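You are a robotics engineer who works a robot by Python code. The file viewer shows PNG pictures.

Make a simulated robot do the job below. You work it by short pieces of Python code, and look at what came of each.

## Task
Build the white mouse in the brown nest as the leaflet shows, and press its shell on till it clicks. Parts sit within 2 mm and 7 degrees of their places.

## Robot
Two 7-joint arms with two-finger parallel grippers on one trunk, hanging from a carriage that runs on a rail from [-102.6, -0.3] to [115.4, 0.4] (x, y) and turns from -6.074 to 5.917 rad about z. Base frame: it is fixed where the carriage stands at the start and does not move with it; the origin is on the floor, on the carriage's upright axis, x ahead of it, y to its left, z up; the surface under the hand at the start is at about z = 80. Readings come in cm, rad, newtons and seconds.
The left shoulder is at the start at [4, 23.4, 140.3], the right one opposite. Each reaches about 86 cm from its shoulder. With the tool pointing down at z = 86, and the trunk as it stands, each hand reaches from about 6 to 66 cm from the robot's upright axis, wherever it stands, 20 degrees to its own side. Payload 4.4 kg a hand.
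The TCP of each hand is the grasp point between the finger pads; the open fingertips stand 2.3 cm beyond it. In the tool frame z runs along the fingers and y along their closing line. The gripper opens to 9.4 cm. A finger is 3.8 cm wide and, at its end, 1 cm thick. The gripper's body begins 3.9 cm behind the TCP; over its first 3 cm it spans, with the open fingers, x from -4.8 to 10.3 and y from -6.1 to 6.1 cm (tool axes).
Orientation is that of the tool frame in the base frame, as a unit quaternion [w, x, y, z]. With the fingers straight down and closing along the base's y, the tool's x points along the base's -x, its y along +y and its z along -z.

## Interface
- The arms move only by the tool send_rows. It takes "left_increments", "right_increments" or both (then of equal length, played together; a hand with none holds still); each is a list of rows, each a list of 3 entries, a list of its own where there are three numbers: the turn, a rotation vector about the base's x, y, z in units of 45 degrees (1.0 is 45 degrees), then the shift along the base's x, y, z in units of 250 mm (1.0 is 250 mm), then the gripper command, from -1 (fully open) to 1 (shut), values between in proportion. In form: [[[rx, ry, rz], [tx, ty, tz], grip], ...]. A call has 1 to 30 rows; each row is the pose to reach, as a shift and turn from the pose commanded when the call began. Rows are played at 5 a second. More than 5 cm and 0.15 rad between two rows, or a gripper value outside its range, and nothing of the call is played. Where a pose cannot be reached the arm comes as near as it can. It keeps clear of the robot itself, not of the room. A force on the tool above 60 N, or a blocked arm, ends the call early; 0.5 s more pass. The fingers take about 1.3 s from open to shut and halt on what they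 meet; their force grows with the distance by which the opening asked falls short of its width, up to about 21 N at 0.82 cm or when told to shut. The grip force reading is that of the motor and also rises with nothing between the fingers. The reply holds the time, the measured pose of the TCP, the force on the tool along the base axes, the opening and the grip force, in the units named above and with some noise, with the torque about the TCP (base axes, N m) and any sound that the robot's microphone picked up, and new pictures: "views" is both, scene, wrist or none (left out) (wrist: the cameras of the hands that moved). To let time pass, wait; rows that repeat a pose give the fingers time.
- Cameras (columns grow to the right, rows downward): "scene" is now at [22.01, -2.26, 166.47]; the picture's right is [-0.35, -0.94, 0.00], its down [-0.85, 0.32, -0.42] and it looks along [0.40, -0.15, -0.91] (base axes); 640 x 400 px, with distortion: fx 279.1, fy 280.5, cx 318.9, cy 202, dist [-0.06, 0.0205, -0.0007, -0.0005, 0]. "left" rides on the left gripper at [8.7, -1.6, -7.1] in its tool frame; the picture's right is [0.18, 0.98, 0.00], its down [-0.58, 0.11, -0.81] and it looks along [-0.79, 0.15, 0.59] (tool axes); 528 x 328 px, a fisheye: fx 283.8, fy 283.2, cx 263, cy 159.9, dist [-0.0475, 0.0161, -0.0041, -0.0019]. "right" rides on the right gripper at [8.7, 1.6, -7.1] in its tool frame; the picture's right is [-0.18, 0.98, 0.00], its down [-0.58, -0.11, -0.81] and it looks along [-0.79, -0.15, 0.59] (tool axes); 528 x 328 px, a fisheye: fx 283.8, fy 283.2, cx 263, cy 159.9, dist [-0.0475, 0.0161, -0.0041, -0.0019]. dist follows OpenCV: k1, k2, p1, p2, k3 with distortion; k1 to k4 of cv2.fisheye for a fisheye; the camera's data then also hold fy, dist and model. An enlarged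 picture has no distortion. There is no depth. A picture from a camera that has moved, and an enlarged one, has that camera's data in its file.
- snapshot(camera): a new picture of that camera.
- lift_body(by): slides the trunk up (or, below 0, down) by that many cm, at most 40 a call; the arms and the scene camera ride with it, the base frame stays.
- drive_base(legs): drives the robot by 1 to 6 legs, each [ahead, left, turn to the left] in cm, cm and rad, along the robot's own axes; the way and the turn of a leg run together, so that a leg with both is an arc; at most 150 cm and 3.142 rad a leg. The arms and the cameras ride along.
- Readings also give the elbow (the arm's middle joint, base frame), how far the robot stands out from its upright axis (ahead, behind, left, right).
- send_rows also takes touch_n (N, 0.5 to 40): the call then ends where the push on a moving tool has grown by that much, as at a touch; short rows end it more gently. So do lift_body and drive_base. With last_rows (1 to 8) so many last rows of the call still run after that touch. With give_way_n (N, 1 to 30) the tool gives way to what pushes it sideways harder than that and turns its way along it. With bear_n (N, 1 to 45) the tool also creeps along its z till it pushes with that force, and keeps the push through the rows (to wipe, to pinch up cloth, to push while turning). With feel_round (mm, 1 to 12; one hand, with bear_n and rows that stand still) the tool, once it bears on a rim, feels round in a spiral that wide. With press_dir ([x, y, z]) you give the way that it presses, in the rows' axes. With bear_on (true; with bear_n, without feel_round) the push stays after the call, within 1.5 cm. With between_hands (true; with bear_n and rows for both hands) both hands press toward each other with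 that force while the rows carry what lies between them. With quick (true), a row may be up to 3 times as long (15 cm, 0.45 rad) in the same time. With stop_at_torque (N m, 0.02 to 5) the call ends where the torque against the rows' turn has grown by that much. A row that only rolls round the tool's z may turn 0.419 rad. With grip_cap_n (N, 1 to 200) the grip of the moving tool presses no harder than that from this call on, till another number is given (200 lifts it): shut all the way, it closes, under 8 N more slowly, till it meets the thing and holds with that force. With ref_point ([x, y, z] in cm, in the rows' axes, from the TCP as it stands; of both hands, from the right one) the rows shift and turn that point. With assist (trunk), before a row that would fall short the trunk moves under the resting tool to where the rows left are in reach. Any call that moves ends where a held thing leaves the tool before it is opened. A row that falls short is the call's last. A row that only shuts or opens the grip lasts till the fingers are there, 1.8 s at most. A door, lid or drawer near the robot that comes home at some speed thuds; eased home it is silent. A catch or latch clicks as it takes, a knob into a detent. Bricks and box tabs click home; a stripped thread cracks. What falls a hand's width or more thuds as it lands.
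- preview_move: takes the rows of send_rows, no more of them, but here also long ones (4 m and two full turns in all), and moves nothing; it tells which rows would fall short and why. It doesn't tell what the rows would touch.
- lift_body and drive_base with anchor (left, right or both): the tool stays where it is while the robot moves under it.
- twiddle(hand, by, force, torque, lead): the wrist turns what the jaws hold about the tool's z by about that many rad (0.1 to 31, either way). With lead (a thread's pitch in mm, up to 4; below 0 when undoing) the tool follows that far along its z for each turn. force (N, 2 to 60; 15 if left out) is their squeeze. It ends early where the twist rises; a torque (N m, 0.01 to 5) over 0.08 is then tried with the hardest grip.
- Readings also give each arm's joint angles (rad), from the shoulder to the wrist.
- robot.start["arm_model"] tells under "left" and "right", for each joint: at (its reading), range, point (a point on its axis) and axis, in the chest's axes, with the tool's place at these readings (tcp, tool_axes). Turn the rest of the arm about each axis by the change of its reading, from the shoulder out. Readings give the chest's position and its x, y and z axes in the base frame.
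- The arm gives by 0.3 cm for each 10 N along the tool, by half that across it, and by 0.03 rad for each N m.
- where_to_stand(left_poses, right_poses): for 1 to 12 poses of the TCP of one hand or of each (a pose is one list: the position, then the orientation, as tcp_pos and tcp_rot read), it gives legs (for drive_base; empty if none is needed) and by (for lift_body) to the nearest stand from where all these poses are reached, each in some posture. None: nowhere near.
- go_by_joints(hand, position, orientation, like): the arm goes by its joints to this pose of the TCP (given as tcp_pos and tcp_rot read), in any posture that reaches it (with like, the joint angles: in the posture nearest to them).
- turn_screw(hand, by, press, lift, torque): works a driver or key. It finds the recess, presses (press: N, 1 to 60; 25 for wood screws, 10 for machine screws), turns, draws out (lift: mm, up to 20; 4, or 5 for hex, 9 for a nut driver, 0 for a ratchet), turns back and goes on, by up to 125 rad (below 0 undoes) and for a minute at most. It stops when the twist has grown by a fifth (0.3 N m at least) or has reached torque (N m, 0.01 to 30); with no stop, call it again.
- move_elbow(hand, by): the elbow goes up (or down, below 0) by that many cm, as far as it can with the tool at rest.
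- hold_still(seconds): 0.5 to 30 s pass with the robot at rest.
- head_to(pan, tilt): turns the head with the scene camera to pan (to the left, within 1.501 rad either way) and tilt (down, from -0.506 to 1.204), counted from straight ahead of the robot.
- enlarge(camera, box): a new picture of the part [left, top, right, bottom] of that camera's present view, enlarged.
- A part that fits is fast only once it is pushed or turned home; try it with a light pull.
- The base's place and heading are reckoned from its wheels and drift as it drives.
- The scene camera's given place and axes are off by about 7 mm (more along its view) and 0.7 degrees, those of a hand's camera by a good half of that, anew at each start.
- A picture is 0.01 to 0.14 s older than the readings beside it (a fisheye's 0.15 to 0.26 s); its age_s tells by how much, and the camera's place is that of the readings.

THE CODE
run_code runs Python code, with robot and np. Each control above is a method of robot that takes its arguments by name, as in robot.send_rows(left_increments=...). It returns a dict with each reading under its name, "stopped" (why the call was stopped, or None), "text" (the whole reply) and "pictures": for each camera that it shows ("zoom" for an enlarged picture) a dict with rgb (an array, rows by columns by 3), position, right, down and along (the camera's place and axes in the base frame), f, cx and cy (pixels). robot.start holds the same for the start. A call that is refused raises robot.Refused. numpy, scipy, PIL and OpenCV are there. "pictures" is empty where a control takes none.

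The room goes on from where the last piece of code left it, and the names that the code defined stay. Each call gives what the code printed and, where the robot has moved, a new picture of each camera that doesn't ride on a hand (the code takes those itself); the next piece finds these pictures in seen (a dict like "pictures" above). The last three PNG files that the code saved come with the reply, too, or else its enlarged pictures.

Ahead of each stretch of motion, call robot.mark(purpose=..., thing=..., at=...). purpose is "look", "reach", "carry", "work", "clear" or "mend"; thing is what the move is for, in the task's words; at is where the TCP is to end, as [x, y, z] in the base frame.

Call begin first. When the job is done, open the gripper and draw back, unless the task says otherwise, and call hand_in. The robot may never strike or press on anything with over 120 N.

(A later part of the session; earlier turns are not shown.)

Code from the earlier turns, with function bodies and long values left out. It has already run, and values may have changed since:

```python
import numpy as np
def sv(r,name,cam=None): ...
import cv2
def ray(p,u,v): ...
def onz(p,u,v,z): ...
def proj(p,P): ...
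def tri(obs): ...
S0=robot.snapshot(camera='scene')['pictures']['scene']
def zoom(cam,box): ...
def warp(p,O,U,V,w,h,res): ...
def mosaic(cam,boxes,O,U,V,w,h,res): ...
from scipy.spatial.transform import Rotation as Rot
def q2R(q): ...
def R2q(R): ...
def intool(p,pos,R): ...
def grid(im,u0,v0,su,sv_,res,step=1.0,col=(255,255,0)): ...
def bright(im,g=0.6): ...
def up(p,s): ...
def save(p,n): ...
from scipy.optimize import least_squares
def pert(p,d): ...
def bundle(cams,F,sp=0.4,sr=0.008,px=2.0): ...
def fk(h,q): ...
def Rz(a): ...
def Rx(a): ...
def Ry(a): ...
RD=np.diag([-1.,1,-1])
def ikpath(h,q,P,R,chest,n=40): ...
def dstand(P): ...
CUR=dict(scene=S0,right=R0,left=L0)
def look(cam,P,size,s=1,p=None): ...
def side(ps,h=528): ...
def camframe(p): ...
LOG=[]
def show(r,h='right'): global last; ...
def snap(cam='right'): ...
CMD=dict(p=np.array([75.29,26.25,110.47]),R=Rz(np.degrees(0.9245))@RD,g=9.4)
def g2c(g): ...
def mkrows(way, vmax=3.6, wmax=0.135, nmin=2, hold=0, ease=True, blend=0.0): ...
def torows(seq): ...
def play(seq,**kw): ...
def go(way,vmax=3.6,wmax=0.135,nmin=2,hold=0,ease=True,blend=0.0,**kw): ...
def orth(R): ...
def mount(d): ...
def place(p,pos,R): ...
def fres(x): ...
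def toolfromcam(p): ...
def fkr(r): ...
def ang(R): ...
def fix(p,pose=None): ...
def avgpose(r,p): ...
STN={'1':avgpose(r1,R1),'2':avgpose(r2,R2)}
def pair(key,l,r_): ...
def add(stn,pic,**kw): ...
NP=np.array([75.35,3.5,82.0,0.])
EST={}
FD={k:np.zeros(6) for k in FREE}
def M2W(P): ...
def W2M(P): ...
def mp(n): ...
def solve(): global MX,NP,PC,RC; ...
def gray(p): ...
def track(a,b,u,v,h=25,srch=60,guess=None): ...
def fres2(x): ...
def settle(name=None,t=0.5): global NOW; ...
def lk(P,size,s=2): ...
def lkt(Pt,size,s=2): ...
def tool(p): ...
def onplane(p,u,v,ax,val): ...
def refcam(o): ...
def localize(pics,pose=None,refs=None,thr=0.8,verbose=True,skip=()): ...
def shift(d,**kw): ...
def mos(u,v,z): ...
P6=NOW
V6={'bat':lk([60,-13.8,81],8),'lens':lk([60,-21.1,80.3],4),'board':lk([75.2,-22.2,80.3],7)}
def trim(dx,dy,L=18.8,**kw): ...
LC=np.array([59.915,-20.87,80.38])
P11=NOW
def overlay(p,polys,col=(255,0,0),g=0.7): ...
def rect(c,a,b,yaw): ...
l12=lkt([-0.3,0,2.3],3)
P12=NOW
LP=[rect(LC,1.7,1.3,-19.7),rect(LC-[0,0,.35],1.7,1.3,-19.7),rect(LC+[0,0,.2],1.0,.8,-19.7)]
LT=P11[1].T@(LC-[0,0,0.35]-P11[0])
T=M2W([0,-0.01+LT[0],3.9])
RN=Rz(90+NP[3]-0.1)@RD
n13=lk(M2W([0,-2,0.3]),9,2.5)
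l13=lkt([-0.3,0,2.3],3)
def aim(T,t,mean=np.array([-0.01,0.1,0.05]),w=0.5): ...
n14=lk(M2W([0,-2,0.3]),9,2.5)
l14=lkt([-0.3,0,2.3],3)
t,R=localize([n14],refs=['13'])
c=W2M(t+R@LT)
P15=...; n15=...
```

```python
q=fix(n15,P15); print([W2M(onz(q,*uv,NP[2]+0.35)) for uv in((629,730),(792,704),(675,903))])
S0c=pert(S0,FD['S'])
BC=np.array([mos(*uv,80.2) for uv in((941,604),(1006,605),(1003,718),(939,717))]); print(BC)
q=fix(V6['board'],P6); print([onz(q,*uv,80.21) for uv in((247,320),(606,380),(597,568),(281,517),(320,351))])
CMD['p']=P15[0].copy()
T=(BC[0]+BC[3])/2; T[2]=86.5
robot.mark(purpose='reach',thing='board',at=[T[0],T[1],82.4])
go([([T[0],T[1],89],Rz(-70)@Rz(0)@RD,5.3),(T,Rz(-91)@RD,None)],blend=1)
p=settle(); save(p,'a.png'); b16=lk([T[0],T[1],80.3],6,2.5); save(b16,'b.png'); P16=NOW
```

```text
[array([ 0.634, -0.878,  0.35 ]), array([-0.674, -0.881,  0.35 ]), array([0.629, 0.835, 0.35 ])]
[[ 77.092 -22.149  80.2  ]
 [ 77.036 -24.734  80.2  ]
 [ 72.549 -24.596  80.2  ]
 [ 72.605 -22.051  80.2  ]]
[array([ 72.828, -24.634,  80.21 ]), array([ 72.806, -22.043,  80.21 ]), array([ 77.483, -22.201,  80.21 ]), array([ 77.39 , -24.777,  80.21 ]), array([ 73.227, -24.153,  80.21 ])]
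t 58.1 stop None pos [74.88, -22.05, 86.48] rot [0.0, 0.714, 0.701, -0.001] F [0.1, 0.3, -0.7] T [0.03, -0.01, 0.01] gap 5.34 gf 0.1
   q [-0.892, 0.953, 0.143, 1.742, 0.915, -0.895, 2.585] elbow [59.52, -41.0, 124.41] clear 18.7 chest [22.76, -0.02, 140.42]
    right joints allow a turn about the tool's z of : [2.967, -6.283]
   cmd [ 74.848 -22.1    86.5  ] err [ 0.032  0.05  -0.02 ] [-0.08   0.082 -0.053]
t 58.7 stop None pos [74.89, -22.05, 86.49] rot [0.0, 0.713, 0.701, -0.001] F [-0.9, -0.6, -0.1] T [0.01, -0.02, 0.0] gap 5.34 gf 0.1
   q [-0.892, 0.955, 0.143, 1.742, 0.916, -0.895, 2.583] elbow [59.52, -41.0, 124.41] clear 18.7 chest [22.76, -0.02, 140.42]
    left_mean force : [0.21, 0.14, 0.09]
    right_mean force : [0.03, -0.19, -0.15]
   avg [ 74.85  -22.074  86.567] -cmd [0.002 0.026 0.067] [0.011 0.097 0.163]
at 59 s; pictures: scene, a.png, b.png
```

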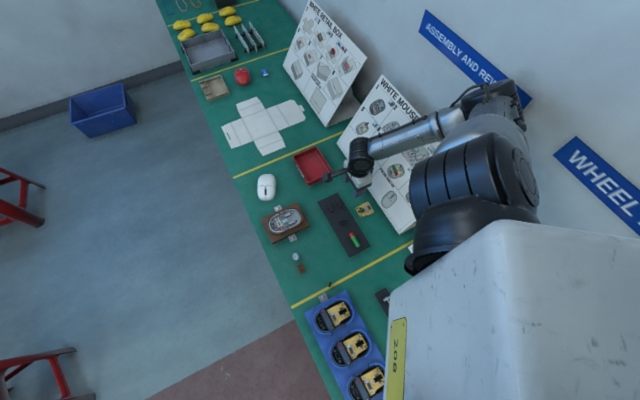

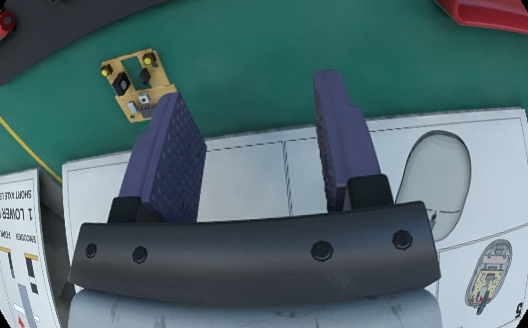

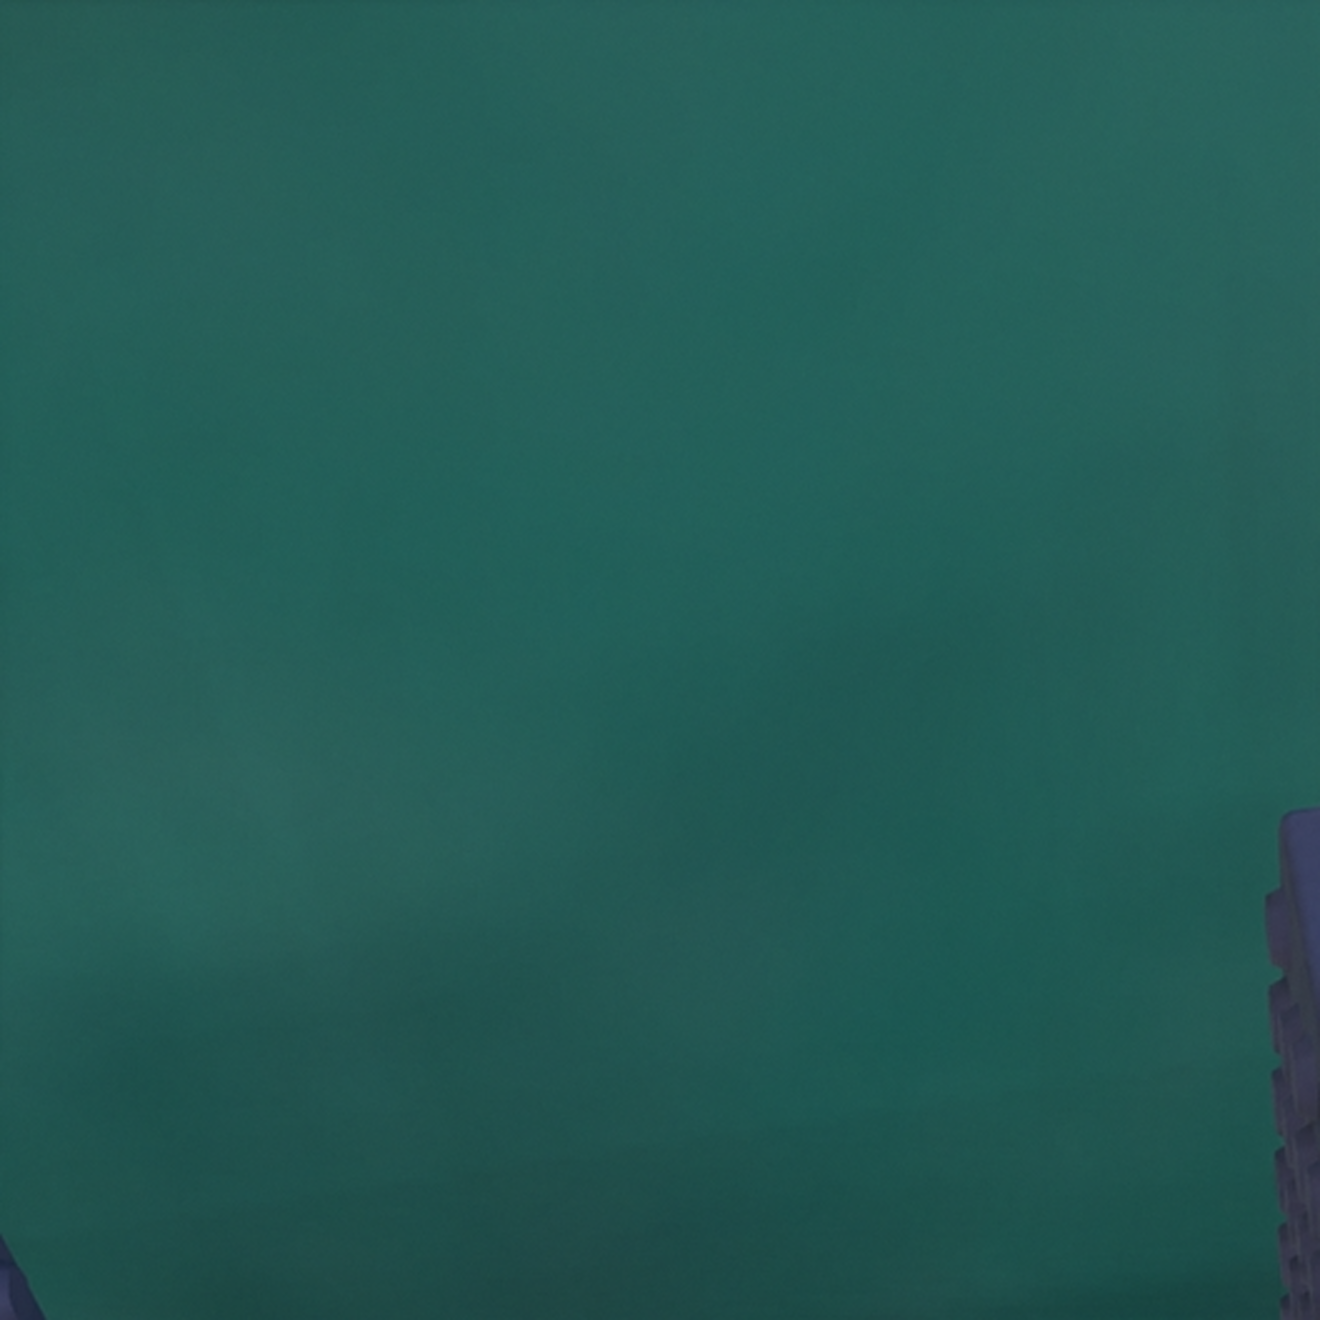

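```python
print(LOG[-2]['text'])
pf=fix(CUR['right'],P16); Bc=onz(pf,142,88,80.2); print(Bc)
b16=lk(Bc,6.5,2.5); save(b16,'a.png')
S3=snap('scene'); S3c=pert(S3,FD['S1'])
bx=[[x,y,x+64,y+40] for x in (240,290,340) for y in (140,170,200,230,260)]
save(mosaic('scene',bx,[102,15,80],[0,-1,0],[-1,0,0],50,55,0.04),'b.png')
```

```text
time: 58.1
left_tcp_pos: [38.92, 58.71, 114.47]
left_tcp_rot: [0.0, -0.447, 0.895, 0.001]
left_ft_force: [-0.3, -0.6, -0.5]
left_wrist_torque: [0.01, 0.02, -0.02]
left_finger_gap: 9.43
left_gripper_force: 0.1
left_joint angles: [0.82, 0.468, -0.634, 1.599, 0.85, -2.009, 0.641]
left_elbow: [10.54, 48.1, 118.97]
right_tcp_pos: [74.88, -22.05, 86.48]
right_tcp_rot: [0.0, 0.714, 0.701, -0.001]
right_ft_force: [0.1, 0.3, -0.7]
right_wrist_torque: [0.03, -0.01, 0.01]
right_finger_gap: 5.34
right_gripper_force: 0.1
right_joint angles: [-0.892, 0.953, 0.143, 1.742, 0.915, -0.895, 2.585]
right_elbow: [59.52, -41.0, 124.41]
right joints allow a turn about the tool's z of: [2.967, -6.283]
trunk travel left (down, up): [-54.0, 23.0]
robot x, y, heading: [22.54, 0.21, 0.925]
stands out: [62.0, 18.7, 46.9, 62.7]
chest position: [22.76, -0.02, 140.42]
chest axes: [[0.6018, 0.7986, 0.0], [-0.7986, 0.6018, 0.0], [0.0, 0.0, 1.0]]
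head pan, tilt: [-1.4, 1.1]
[ 67.635 -22.238  80.2  ]
at 59 s; pictures: a.png, b.png
```

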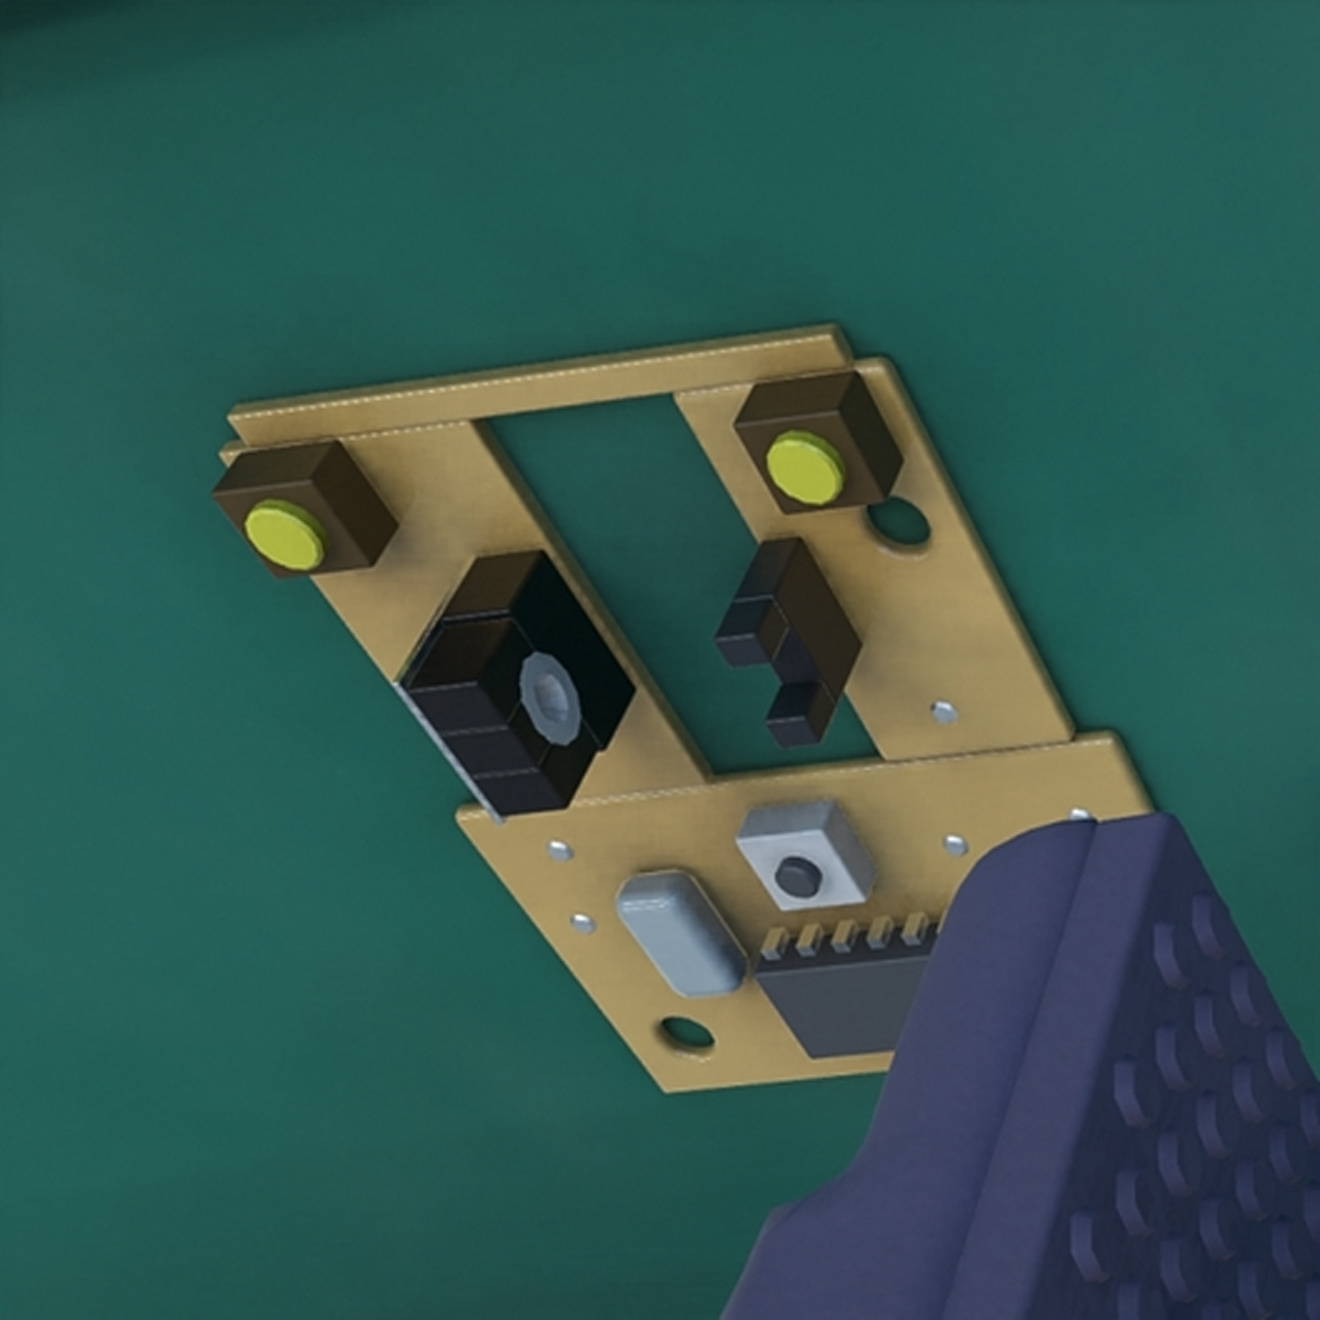

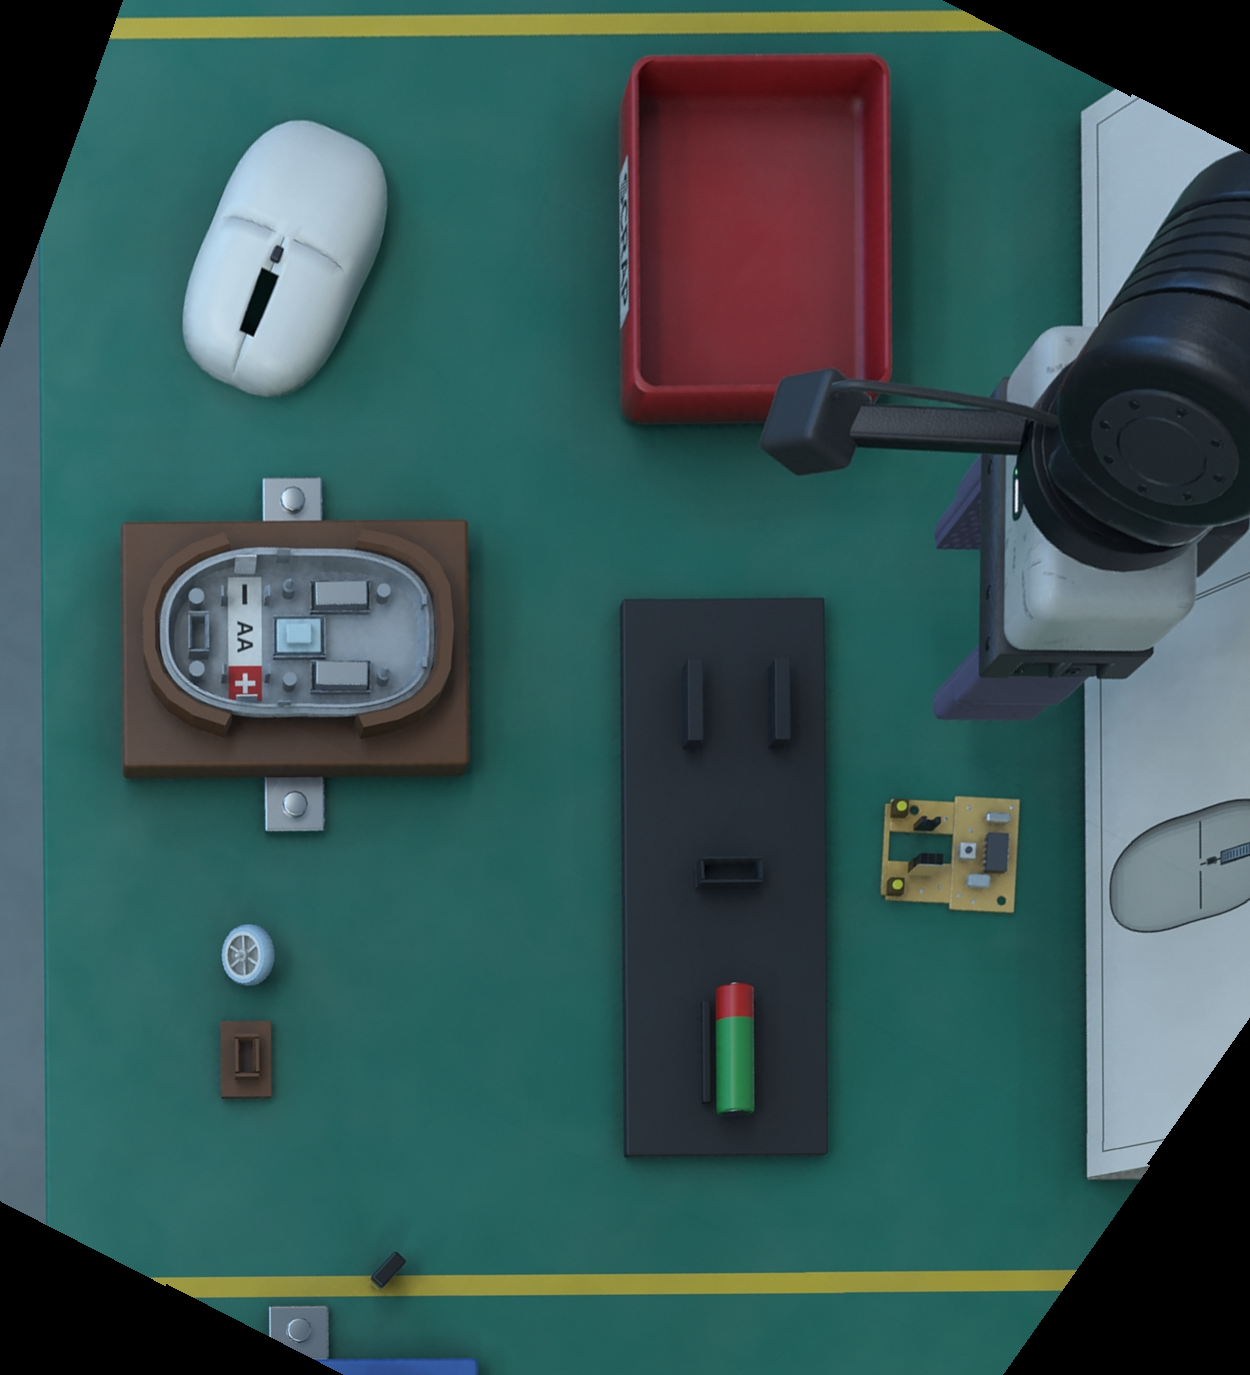

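```python
q=fix(b16,P16)
BF=dict(sl=(227,416),sr=(836,335),fl=(218,454),fr=(886,367),ml=(454,816),mr=(1116,739),rl=(667,1093),hf=(898,529),hr=(684,1037))
BP={k:onz(q,*uv,80.21) for k,uv in BF.items()}
for k in BP: print(k,BP[k])
yaws=[np.degrees(np.arctan2(*(BP[a]-BP[b])[1::-1])) for a,b in(('sr','sl'),('fr','fl'),('mr','ml'))]; d=(BP['sl']+BP['sr']+BP['fl']+BP['fr'])/4-(BP['ml']+BP['mr'])/2; print(yaws,np.degrees(np.arctan2(d[1],d[0])),np.degrees(np.arctan2(*(BP['ml']-BP['rl'])[1::-1])))
save(np.rot90(up(zoom('right',[0,160,90,320]),2)['rgb'],2),'c.png')
yaw=np.mean(yaws); T=(BP['ml']+BP['mr'])/2; T[2]=84.6
CMD['p']=P16[0].copy()
robot.mark(purpose='reach',thing='board',at=[T[0],T[1],82.4])
go([([T[0]+0.5,T[1],86.2],Rz(-90+yaw-0.15)@RD,None),(T,None,None)],vmax=2.5,blend=0.6)
p=settle(); save(p,'a.png'); b17=lk([T[0],T[1],80.3],6,2.5); save(b17,'b.png'); P17=NOW
```

```text
sl [ 65.95  -19.589  80.21 ]
sr [ 69.542 -19.798  80.21 ]
fl [ 65.729 -19.783  80.21 ]
fr [ 69.711 -20.018  80.21 ]
ml [ 65.332 -22.319  80.21 ]
mr [ 69.817 -22.561  80.21 ]
rl [ 65.173 -24.865  80.21 ]
hf [ 69.252 -20.945  80.21 ]
hr [ 65.628 -24.38   80.21 ]
[np.float64(-3.3234927625451633), np.float64(-3.376397963448395), np.float64(-3.0967393036758266)] 86.57250462332723 86.42450848194792
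t 60.2 stop None pos [67.58, -22.36, 84.56] rot [-0.001, 0.726, 0.688, -0.001] F [0.1, 0.6, -0.1] T [0.0, -0.04, -0.01] gap 5.34 gf 0.1
   q [-0.916, 0.667, 0.225, 1.84, 0.703, -1.004, 2.543] elbow [50.11, -42.24, 120.04] clear 14.1 chest [22.75, -0.01, 140.38]
    right joints allow a turn about the tool's z of : [1.745, -6.283]
   cmd [ 67.575 -22.44   84.6  ] err [ 0.005  0.08  -0.04 ] [0.005 0.162 0.337]
t 60.7 stop None pos [67.6, -22.41, 84.57] rot [0.0, 0.726, 0.687, -0.001] F [0.6, -0.2, -0.2] T [0.0, 0.0, -0.01] gap 5.34 gf 0.2
   q [-0.918, 0.667, 0.225, 1.84, 0.703, -1.004, 2.545] elbow [50.18, -42.17, 120.24] clear 14.4 chest [22.76, -0.03, 140.38]
    left_mean force : [-0.13, 0.04, -0.34]
    right_mean force : [0.14, 0.29, -0.34]
   avg [ 67.538 -22.469  84.591] -cmd [-0.037 -0.029 -0.009] [-0.037  0.103  0.273]
at 61 s; pictures: scene, c.png, a.png, b.png
```

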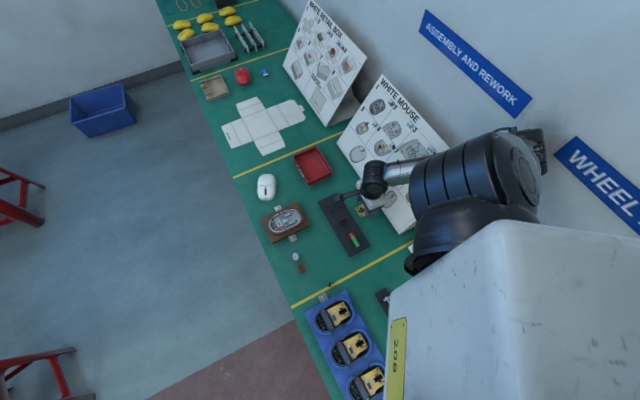

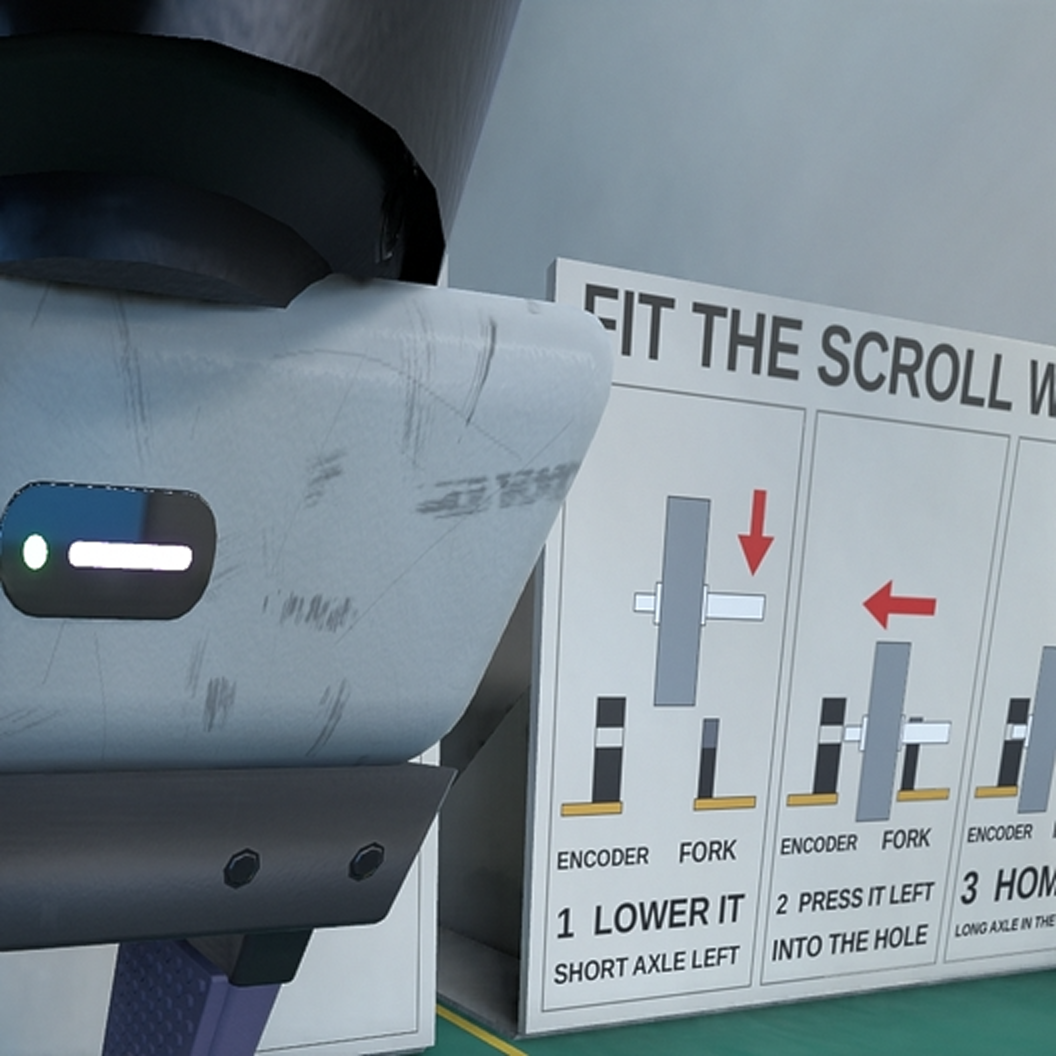

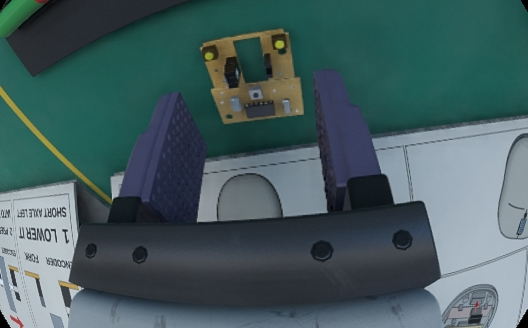

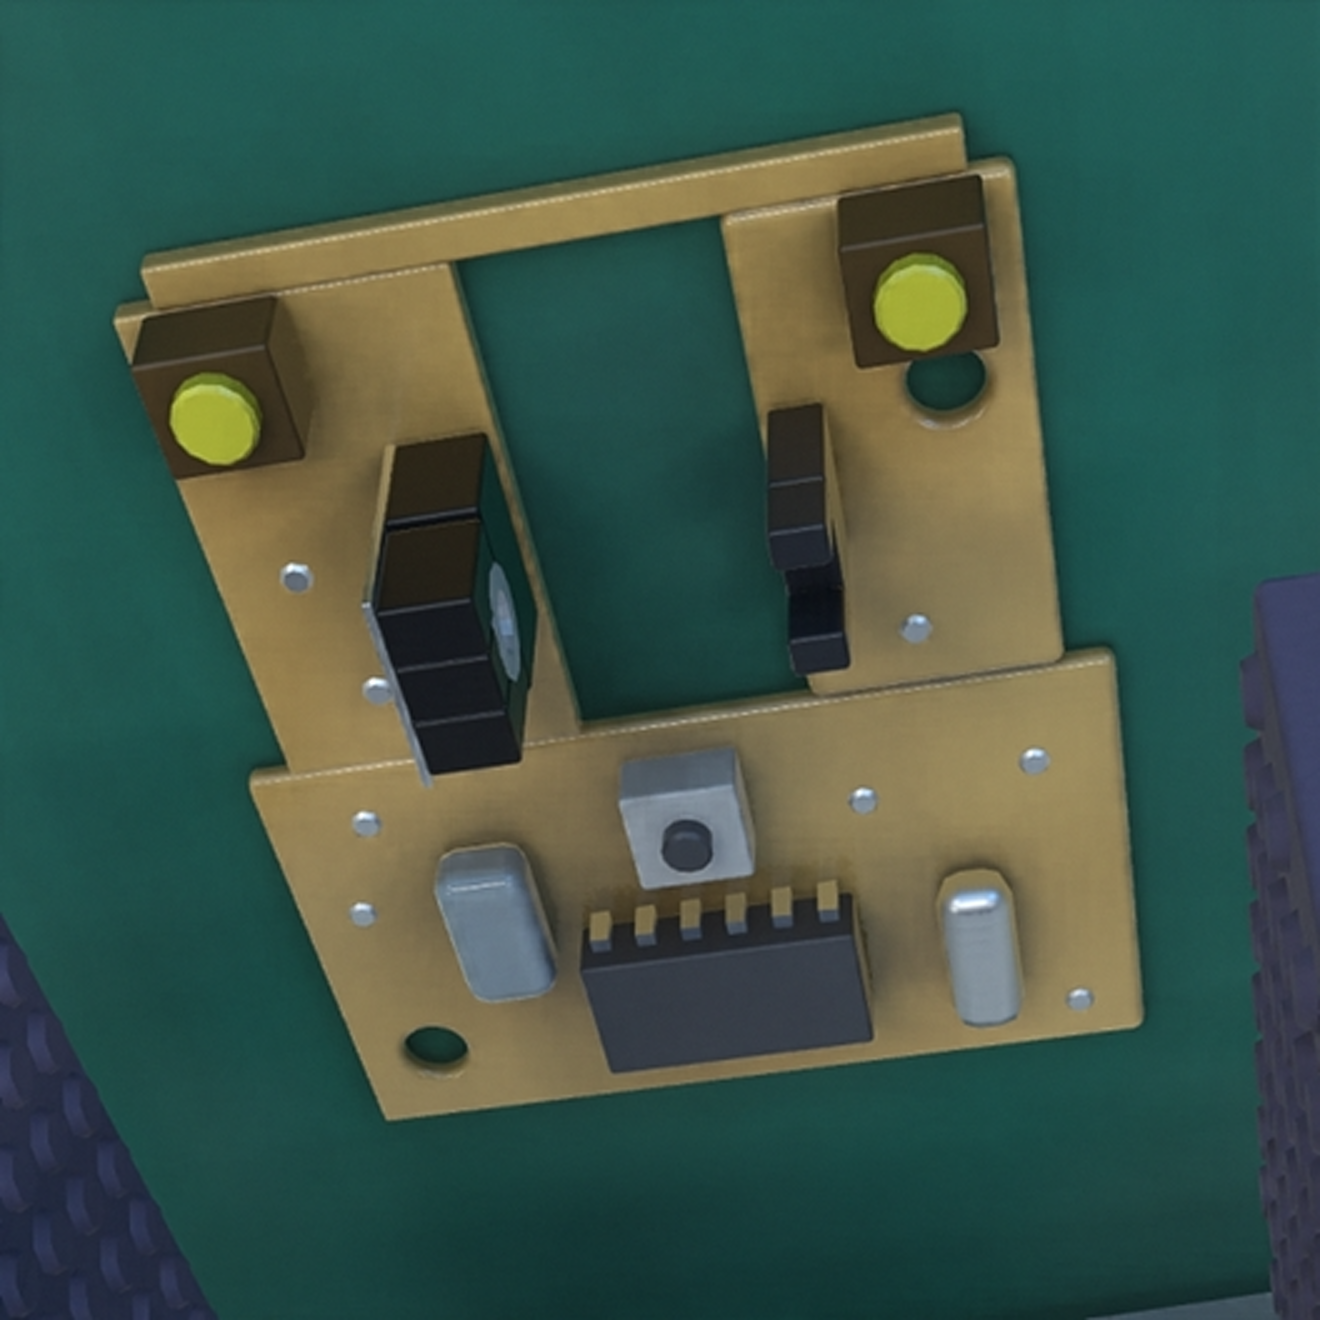

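```python
B17=dict(sl=(141,268),sr=(963,125),fl=(113,319),fr=(1014,169),ml=(248,783),mr=(1114,659),rl=(386,1120),hf=(947,392),hr=(436,1051),yl=(214,426),yr=(920,309),
eTFi=(473,602),eTFo=(376,612),eTRi=(521,763),eBFi=(486,434),ehole=(505,621),fFi=(770,534),fFo=(827,526),fRi=(795,672),fRo=(850,667),f1i=(777,571),f1o=(833,565),f2i=(789,638),f2o=(845,631),fBi=(767,411),fBo=(822,404),fSi=(768,484),fSo=(825,477),
cb=(687,849),cFL=(619,799),cFR=(742,785),cRR=(754,874),cRL=(641,888),chFL=(580,969),chRL=(609,1072),d1=(366,824),d2=(362,914),d3=(916,629),d4=(863,801),swlFL=(132,366),swlFR=(265,346),swrFL=(839,248),swrRR=(999,346),slotFl=(449,264),slotFr=(722,222),slotRl=(576,735))
B16=dict(BF,yl=(282,539),yr=(803,472),eTFi=(477,683),eTFo=(411,688),eTRi=(566,807),eBFi=(542,550),ehole=(551,698),fFi=(714,639),fFo=(757,634),fRi=(779,748),fRo=(821,743),f1i=(729,668),f1o=(773,662),f2i=(765,721),f2o=(806,716),fBi=(762,541),fBo=(802,537),fSi=(731,602),fSo=(774,597),
cb=(797,881),cFL=(736,837),cFR=(824,827),cRR=(866,901),cRL=(782,910),chFL=(755,974),chRL=(813,1057),d1=(560,851),d2=(582,923),d3=(944,713),d4=(955,845),swlFL=(212,492),swlFR=(316,481),swrFL=(734,426),swrRR=(887,502),slotFl=(473,422),slotFr=(673,397),slotRl=(707,785))
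FB={k:dict(a=B16[k],b=B17[k]) for k in B17}
Db,Xb,info=bundle(dict(a=fix(b16,P16),b=fix(b17,P17)),FB,sp=0.1,sr=0.003); print(Db)
yw=np.mean([np.degrees(np.arctan2(*(Xb[a]-Xb[b])[1::-1])) for a,b in(('sr','sl'),('fr','fl'),('mr','ml'))]); BO=(Xb['ml']+Xb['mr'])/2; BO[2]=np.mean([Xb[k][2] for k in BF]); print(yw,BO)
RB=Rz(180+yw); BM={k:RB.T@(Xb[k]-BO) for k in Xb}
for k in BM: print(k,BM[k],info[k])
q=pert(fix(b17,P17),Db['b']); print('thick',[(z,(RB.T@(onz(q,550,184,BO[2]-z)-BO))[1]) for z in(0.12,0.16)],(RB.T@(onz(q,550,197,BO[2])-BO))[1], RB.T@(onz(q,1143,1025,BO[2])-BO))
print('hole dia',np.linalg.norm(onz(q,904,394,BO[2])-onz(q,990,388,BO[2])))
```

```text
{'a': array([-0.002, -0.008,  0.008, -0.   ,  0.   ,  0.   ]), 'b': array([ 0.002,  0.008, -0.008,  0.   , -0.   , -0.   ])}
-3.7035921837799974 [ 67.542 -22.486  80.181]
sl [ 1.803 -2.761  0.008] [0.2, 0.1]
sr [-1.775 -2.759 -0.051] [0.9, 0.6]
fl [ 2.006 -2.557  0.012] [0.5, 0.4]
fr [-1.967 -2.553 -0.03 ] [0.4, 0.3]
ml [2.237 0.003 0.015] [0.3, 0.2]
mr [-2.237 -0.003 -0.03 ] [0.9, 0.7]
rl [2.23  2.558 0.016] [0.4, 0.3]
hf [-1.578 -1.601 -0.002] [1.8, 1.2]
hr [1.769 2.005 0.062] [0.3, 0.2]
yl [ 1.557 -2.309  0.554] [0.9, 0.7]
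yr [-1.523 -2.321  0.524] [0.5, 0.4]
eTFi [ 0.506 -1.724  1.234] [0.7, 0.5]
eTFo [ 0.955 -1.69   1.158] [0.5, 0.4]
eTRi [ 0.506 -0.853  1.237] [1.1, 0.8]
eBFi [ 0.513 -1.771  0.055] [0.6, 0.5]
ehole [ 0.503 -1.28   0.775] [0.3, 0.2]
fFi [-0.78  -1.662  0.969] [0.2, 0.1]
fFo [-1.027 -1.654  0.957] [0.5, 0.4]
fRi [-0.774 -0.928  0.969] [2.1, 1.3]
fRo [-1.024 -0.913  0.961] [0.3, 0.3]
f1i [-0.782 -1.491  0.995] [0.3, 0.2]
f1o [-1.026 -1.468  0.968] [1.6, 1.1]
f2i [-0.774 -1.1    0.949] [1.5, 1.1]
f2o [-1.028 -1.102  0.954] [0.8, 0.6]
fBi [-0.762 -1.64   0.006] [0.0, 0.0]
fBo [-1.015 -1.643  0.019] [0.2, 0.2]
fSi [-0.772 -1.665  0.614] [1.5, 1.1]
fSo [-1.023 -1.655  0.605] [0.7, 0.5]
cb [-0.002  0.457  0.436] [1.0, 0.7]
cFL [0.298 0.175 0.314] [0.7, 0.5]
cFR [-0.344  0.124  0.388] [2.1, 1.4]
cRR [-0.299  0.75   0.346] [0.0, 0.0]
cRL [0.308 0.779 0.313] [0.4, 0.3]
chFL [0.74  1.253 0.353] [0.7, 0.5]
chRL [0.756 2.065 0.331] [0.2, 0.2]
d1 [1.701 0.344 0.04 ] [0.1, 0.1]
d2 [1.893 0.928 0.059] [0.2, 0.2]
d3 [-1.292 -0.382  0.036] [0.5, 0.4]
d4 [-0.895  0.619  0.041] [0.4, 0.3]
swlFL [ 1.856 -2.56   0.421] [0.1, 0.0]
swlFR [ 1.277 -2.525  0.371] [0.3, 0.2]
swrFL [-1.219 -2.567  0.401] [1.0, 0.7]
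swrRR [-1.833 -2.029  0.411] [0.3, 0.3]
slotFl [ 0.49  -2.533 -0.037] [0.4, 0.3]
slotFr [-0.715 -2.538 -0.016] [0.8, 0.6]
slotRl [ 0.494 -0.006 -0.005] [0.6, 0.5]
thick [(0.12, np.float64(-2.7655563641314043)), (0.16, np.float64(-2.745019816471025))] -2.772240742673553 [-2.252  2.522  0.   ]
hole dia 0.3871674458946532
at 61 s; pictures: none, as the robot has not moved
```

```python
CMD['p']=P17[0].copy()
Rb=Rz(-90-3.6-0.25)@RD; T=np.array([BO[0],BO[1],82.36])
go([(T,Rb,None)],vmax=1.0)
p=settle(); b18=lk([T[0],T[1],80.3],6,2.5); P18=NOW
def fitpose(pic,obs,model,pose,rp=0.003):
    def rs(d):
        ps=(pose[0]+d[:3],Rot.from_rotvec(d[3:]).as_matrix()@pose[1])
        return np.r_[((proj(fix(pic,ps),[model[k] for k in obs])-np.array(list(obs.values())))/1.5).ravel(),d[3:]/rp]
    so=least_squares(rs,np.zeros(6),loss='soft_l1',x_scale='jac'); d=so.x; print('fit',len(obs),'rms %.2f'%np.sqrt((so.fun[:-3]**2).mean()),d[:3],np.degrees(d[3:]))
    return (pose[0]+d[:3],Rot.from_rotvec(d[3:]).as_matrix()@pose[1])
def match(rc,robs,q,model,thr=0.8,hs=0.17,ss=0.3):
    # rc,q: pictures placed in the model's frame
    out={}
    for k in robs:
        if k not in model: continue
        X=model[k]; uv=proj(q,X)[0]; H,W=q['rgb'].shape[:2]; sc=q['f']/np.linalg.norm(X-q['position']); h=int(hs*sc); sr=int(ss*sc)
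        if not(h+sr<uv[0]<W-h-sr-1 and h+sr<uv[1]<H-h-sr-1): continue
        c=X+np.array([[.3,.3,0],[.3,-.3,0],[-.3,-.3,0],[-.3,.3,0]])
        Hm=cv2.getPerspectiveTransform(proj(rc,c).astype('float32'),(proj(q,c)-uv+h).astype('float32'))
        T=cv2.warpPerspective(gray(rc),Hm,(2*h+1,2*h+1),borderMode=cv2.BORDER_REPLICATE)
        u0,v0=int(round(uv[0])),int(round(uv[1])); m=cv2.matchTemplate(gray(q)[v0-h-sr:v0+h+sr+1,u0-h-sr:u0+h+sr+1],T,cv2.TM_CCOEFF_NORMED); _,s_,_,l=cv2.minMaxLoc(m)
        if s_>thr and 0<l[0]<2*sr and 0<l[1]<2*sr: out[k]=(u0-sr+l[0],v0-sr+l[1])
    return out
Bref=intool(pert(fix(b17,P17),Db['b']),BO,RB)
def inboard(pic,pose,rp=0.003):
    ob=match(Bref,B17,fix(pic,pose),BM); return fitpose(pic,ob,BM,pose,rp)
TB=inboard(b18,(RB.T@(P18[0]-BO),RB.T@P18[1])); print('tool in board frame',TB[0],np.degrees(Rot.from_matrix(TB[1]@(Rz(90)@RD).T).as_rotvec())); save(b18,'a.png')
```

```text
t 62.0 stop None pos [67.52, -22.4, 82.47] rot [0.0, 0.73, 0.684, -0.001] F [-0.5, -0.1, 0.2] T [0.01, -0.03, 0.01] gap 5.34 gf 0.0
   q [-0.864, 0.644, 0.188, 1.766, 0.689, -0.977, 2.522] elbow [49.78, -41.32, 118.81] clear 13.1 chest [22.76, -0.02, 140.38]
    right joints allow a turn about the tool's z of : [1.745, -6.283]
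   cmd [ 67.542 -22.486  82.36 ] err [-0.022  0.086  0.11 ] [-0.078  0.084  0.123]
t 62.5 stop None pos [67.52, -22.38, 82.48] rot [0.0, 0.73, 0.684, -0.001] F [0.7, 1.0, 0.0] T [-0.01, 0.0, 0.04] gap 5.34 gf 0.0
   q [-0.864, 0.644, 0.188, 1.766, 0.689, -0.977, 2.522] elbow [49.78, -41.32, 118.81] clear 13.1 chest [22.76, -0.02, 140.38]
    left_mean force : [-0.09, -0.34, -0.12]
    right_mean force : [0.0, -0.07, 0.14]
   avg [ 67.5   -22.486  82.42 ] -cmd [-0.042 -0.     0.06 ] [-0.014  0.074  0.174]
fit 42 rms 4.98 [-0.097 -0.033 -0.006] [-0.06   0.027  0.078]
tool in board frame [-0.056 -0.03   2.233] [-0.041 -0.046  0.105]
at 63 s; pictures: scene, a.png
```

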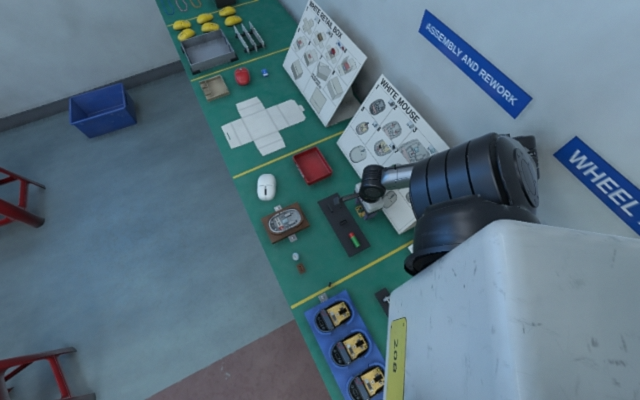

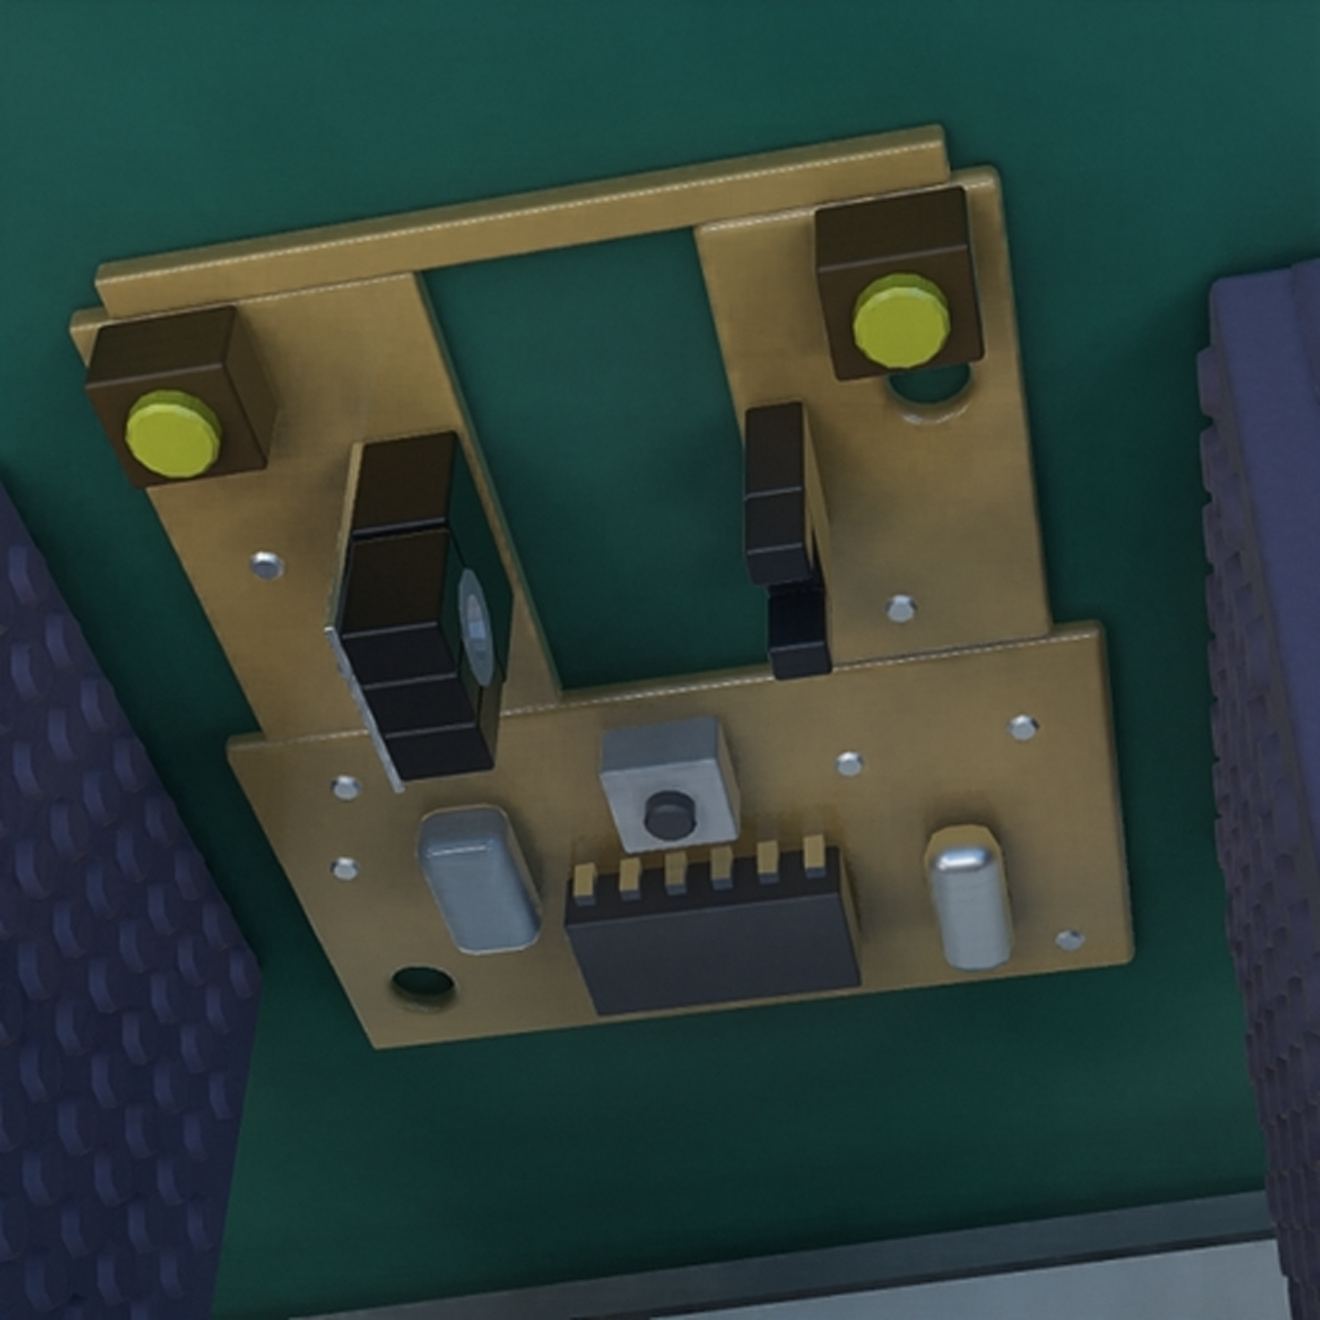

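```python
def fitpose(pic,obs,model,pose,rp=0.003):
    def rs(d,obs):
        ps=(pose[0]+d[:3],Rot.from_rotvec(d[3:]).as_matrix()@pose[1])
        return np.r_[((proj(fix(pic,ps),[model[k] for k in obs])-np.array(list(obs.values())))/1.5).ravel(),d[3:]/rp]
    so=least_squares(rs,np.zeros(6),args=(obs,),loss='soft_l1',x_scale='jac'); e=np.linalg.norm(so.fun[:-3].reshape(-1,2),axis=1)
    good={k:obs[k] for k,x in zip(obs,e) if x<3}; so=least_squares(rs,so.x,args=(good,),x_scale='jac')
    d=so.x; print('fit',len(good),'/',len(obs),'rms %.2f'%np.sqrt((so.fun[:-3]**2).mean()),d[:3],np.degrees(d[3:]))
    return (pose[0]+d[:3],Rot.from_rotvec(d[3:]).as_matrix()@pose[1])
shift([0,0,-0.11],nmin=1,hold=2)
go([(None,None,0)],nmin=1,grip_cap_n=6)
p=settle(); b19=lk([T[0],T[1],80.3],6,2.5); P19=NOW
TB=inboard(b19,TB); print('tool in board frame',TB[0],np.degrees(Rot.from_matrix(TB[1]@(Rz(90)@RD).T).as_rotvec())); save(b19,'a.png')
```

```text
t 63.2 stop None pos [67.54, -22.39, 82.44] rot [0.001, 0.73, 0.684, -0.001] F [-1.2, 0.4, 3.9] T [0.03, -0.03, 0.0] gap 5.34 gf 0.0
   q [-0.862, 0.644, 0.188, 1.765, 0.688, -0.976, 2.522] elbow [50.15, -40.85, 118.69] clear 13.1 chest [22.76, -0.03, 140.39]
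    left_mean force : [-0.13, 0.29, 0.39]
    right_mean force : [-0.79, -0.04, 2.51]
    right joints allow a turn about the tool's z of : [1.745, -6.283]
   cmd [ 67.542 -22.486  82.25 ] err [-0.002  0.096  0.19 ] [-0.162  0.005  0.123]
t 64.6 stop None pos [67.57, -22.42, 82.44] rot [0.001, 0.73, 0.684, -0.001] F [-1.1, 0.2, 3.5] T [-0.01, 0.03, 0.0] gap 4.46 gf 4.6
   q [-0.862, 0.644, 0.188, 1.765, 0.689, -0.976, 2.52] elbow [50.15, -40.85, 118.69] clear 13.1 chest [22.77, -0.03, 140.38]
    left_mean force : [-0.21, -0.26, -0.3]
    right_mean force : [-0.52, -0.18, 3.46]
    right joints allow a turn about the tool's z of : [1.745, -6.283]
   cmd [ 67.542 -22.486  82.25 ] err [0.028 0.066 0.19 ] [-0.162  0.005  0.123]
t 65.1 stop None pos [67.57, -22.42, 82.44] rot [0.001, 0.73, 0.684, -0.001] F [-1.0, -0.3, 3.0] T [-0.02, 0.01, -0.03] gap 4.46 gf 4.3
   q [-0.862, 0.644, 0.188, 1.765, 0.689, -0.976, 2.52] elbow [50.15, -40.85, 118.69] clear 13.1 chest [22.77, -0.03, 140.38]
    left_mean force : [-0.39, 0.17, -0.26]
    right_mean force : [-0.51, -0.21, 3.74]
   avg [ 67.566 -22.499  82.389] -cmd [ 0.024 -0.014  0.139] [-0.019 -0.018  0.198]
fit 33 / 39 rms 0.66 [ 0.069  0.041 -0.046] [0.055 0.051 0.184]
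tool in board frame [0.014 0.011 2.187] [0.014 0.005 0.289]
at 65 s; pictures: scene, a.png
```

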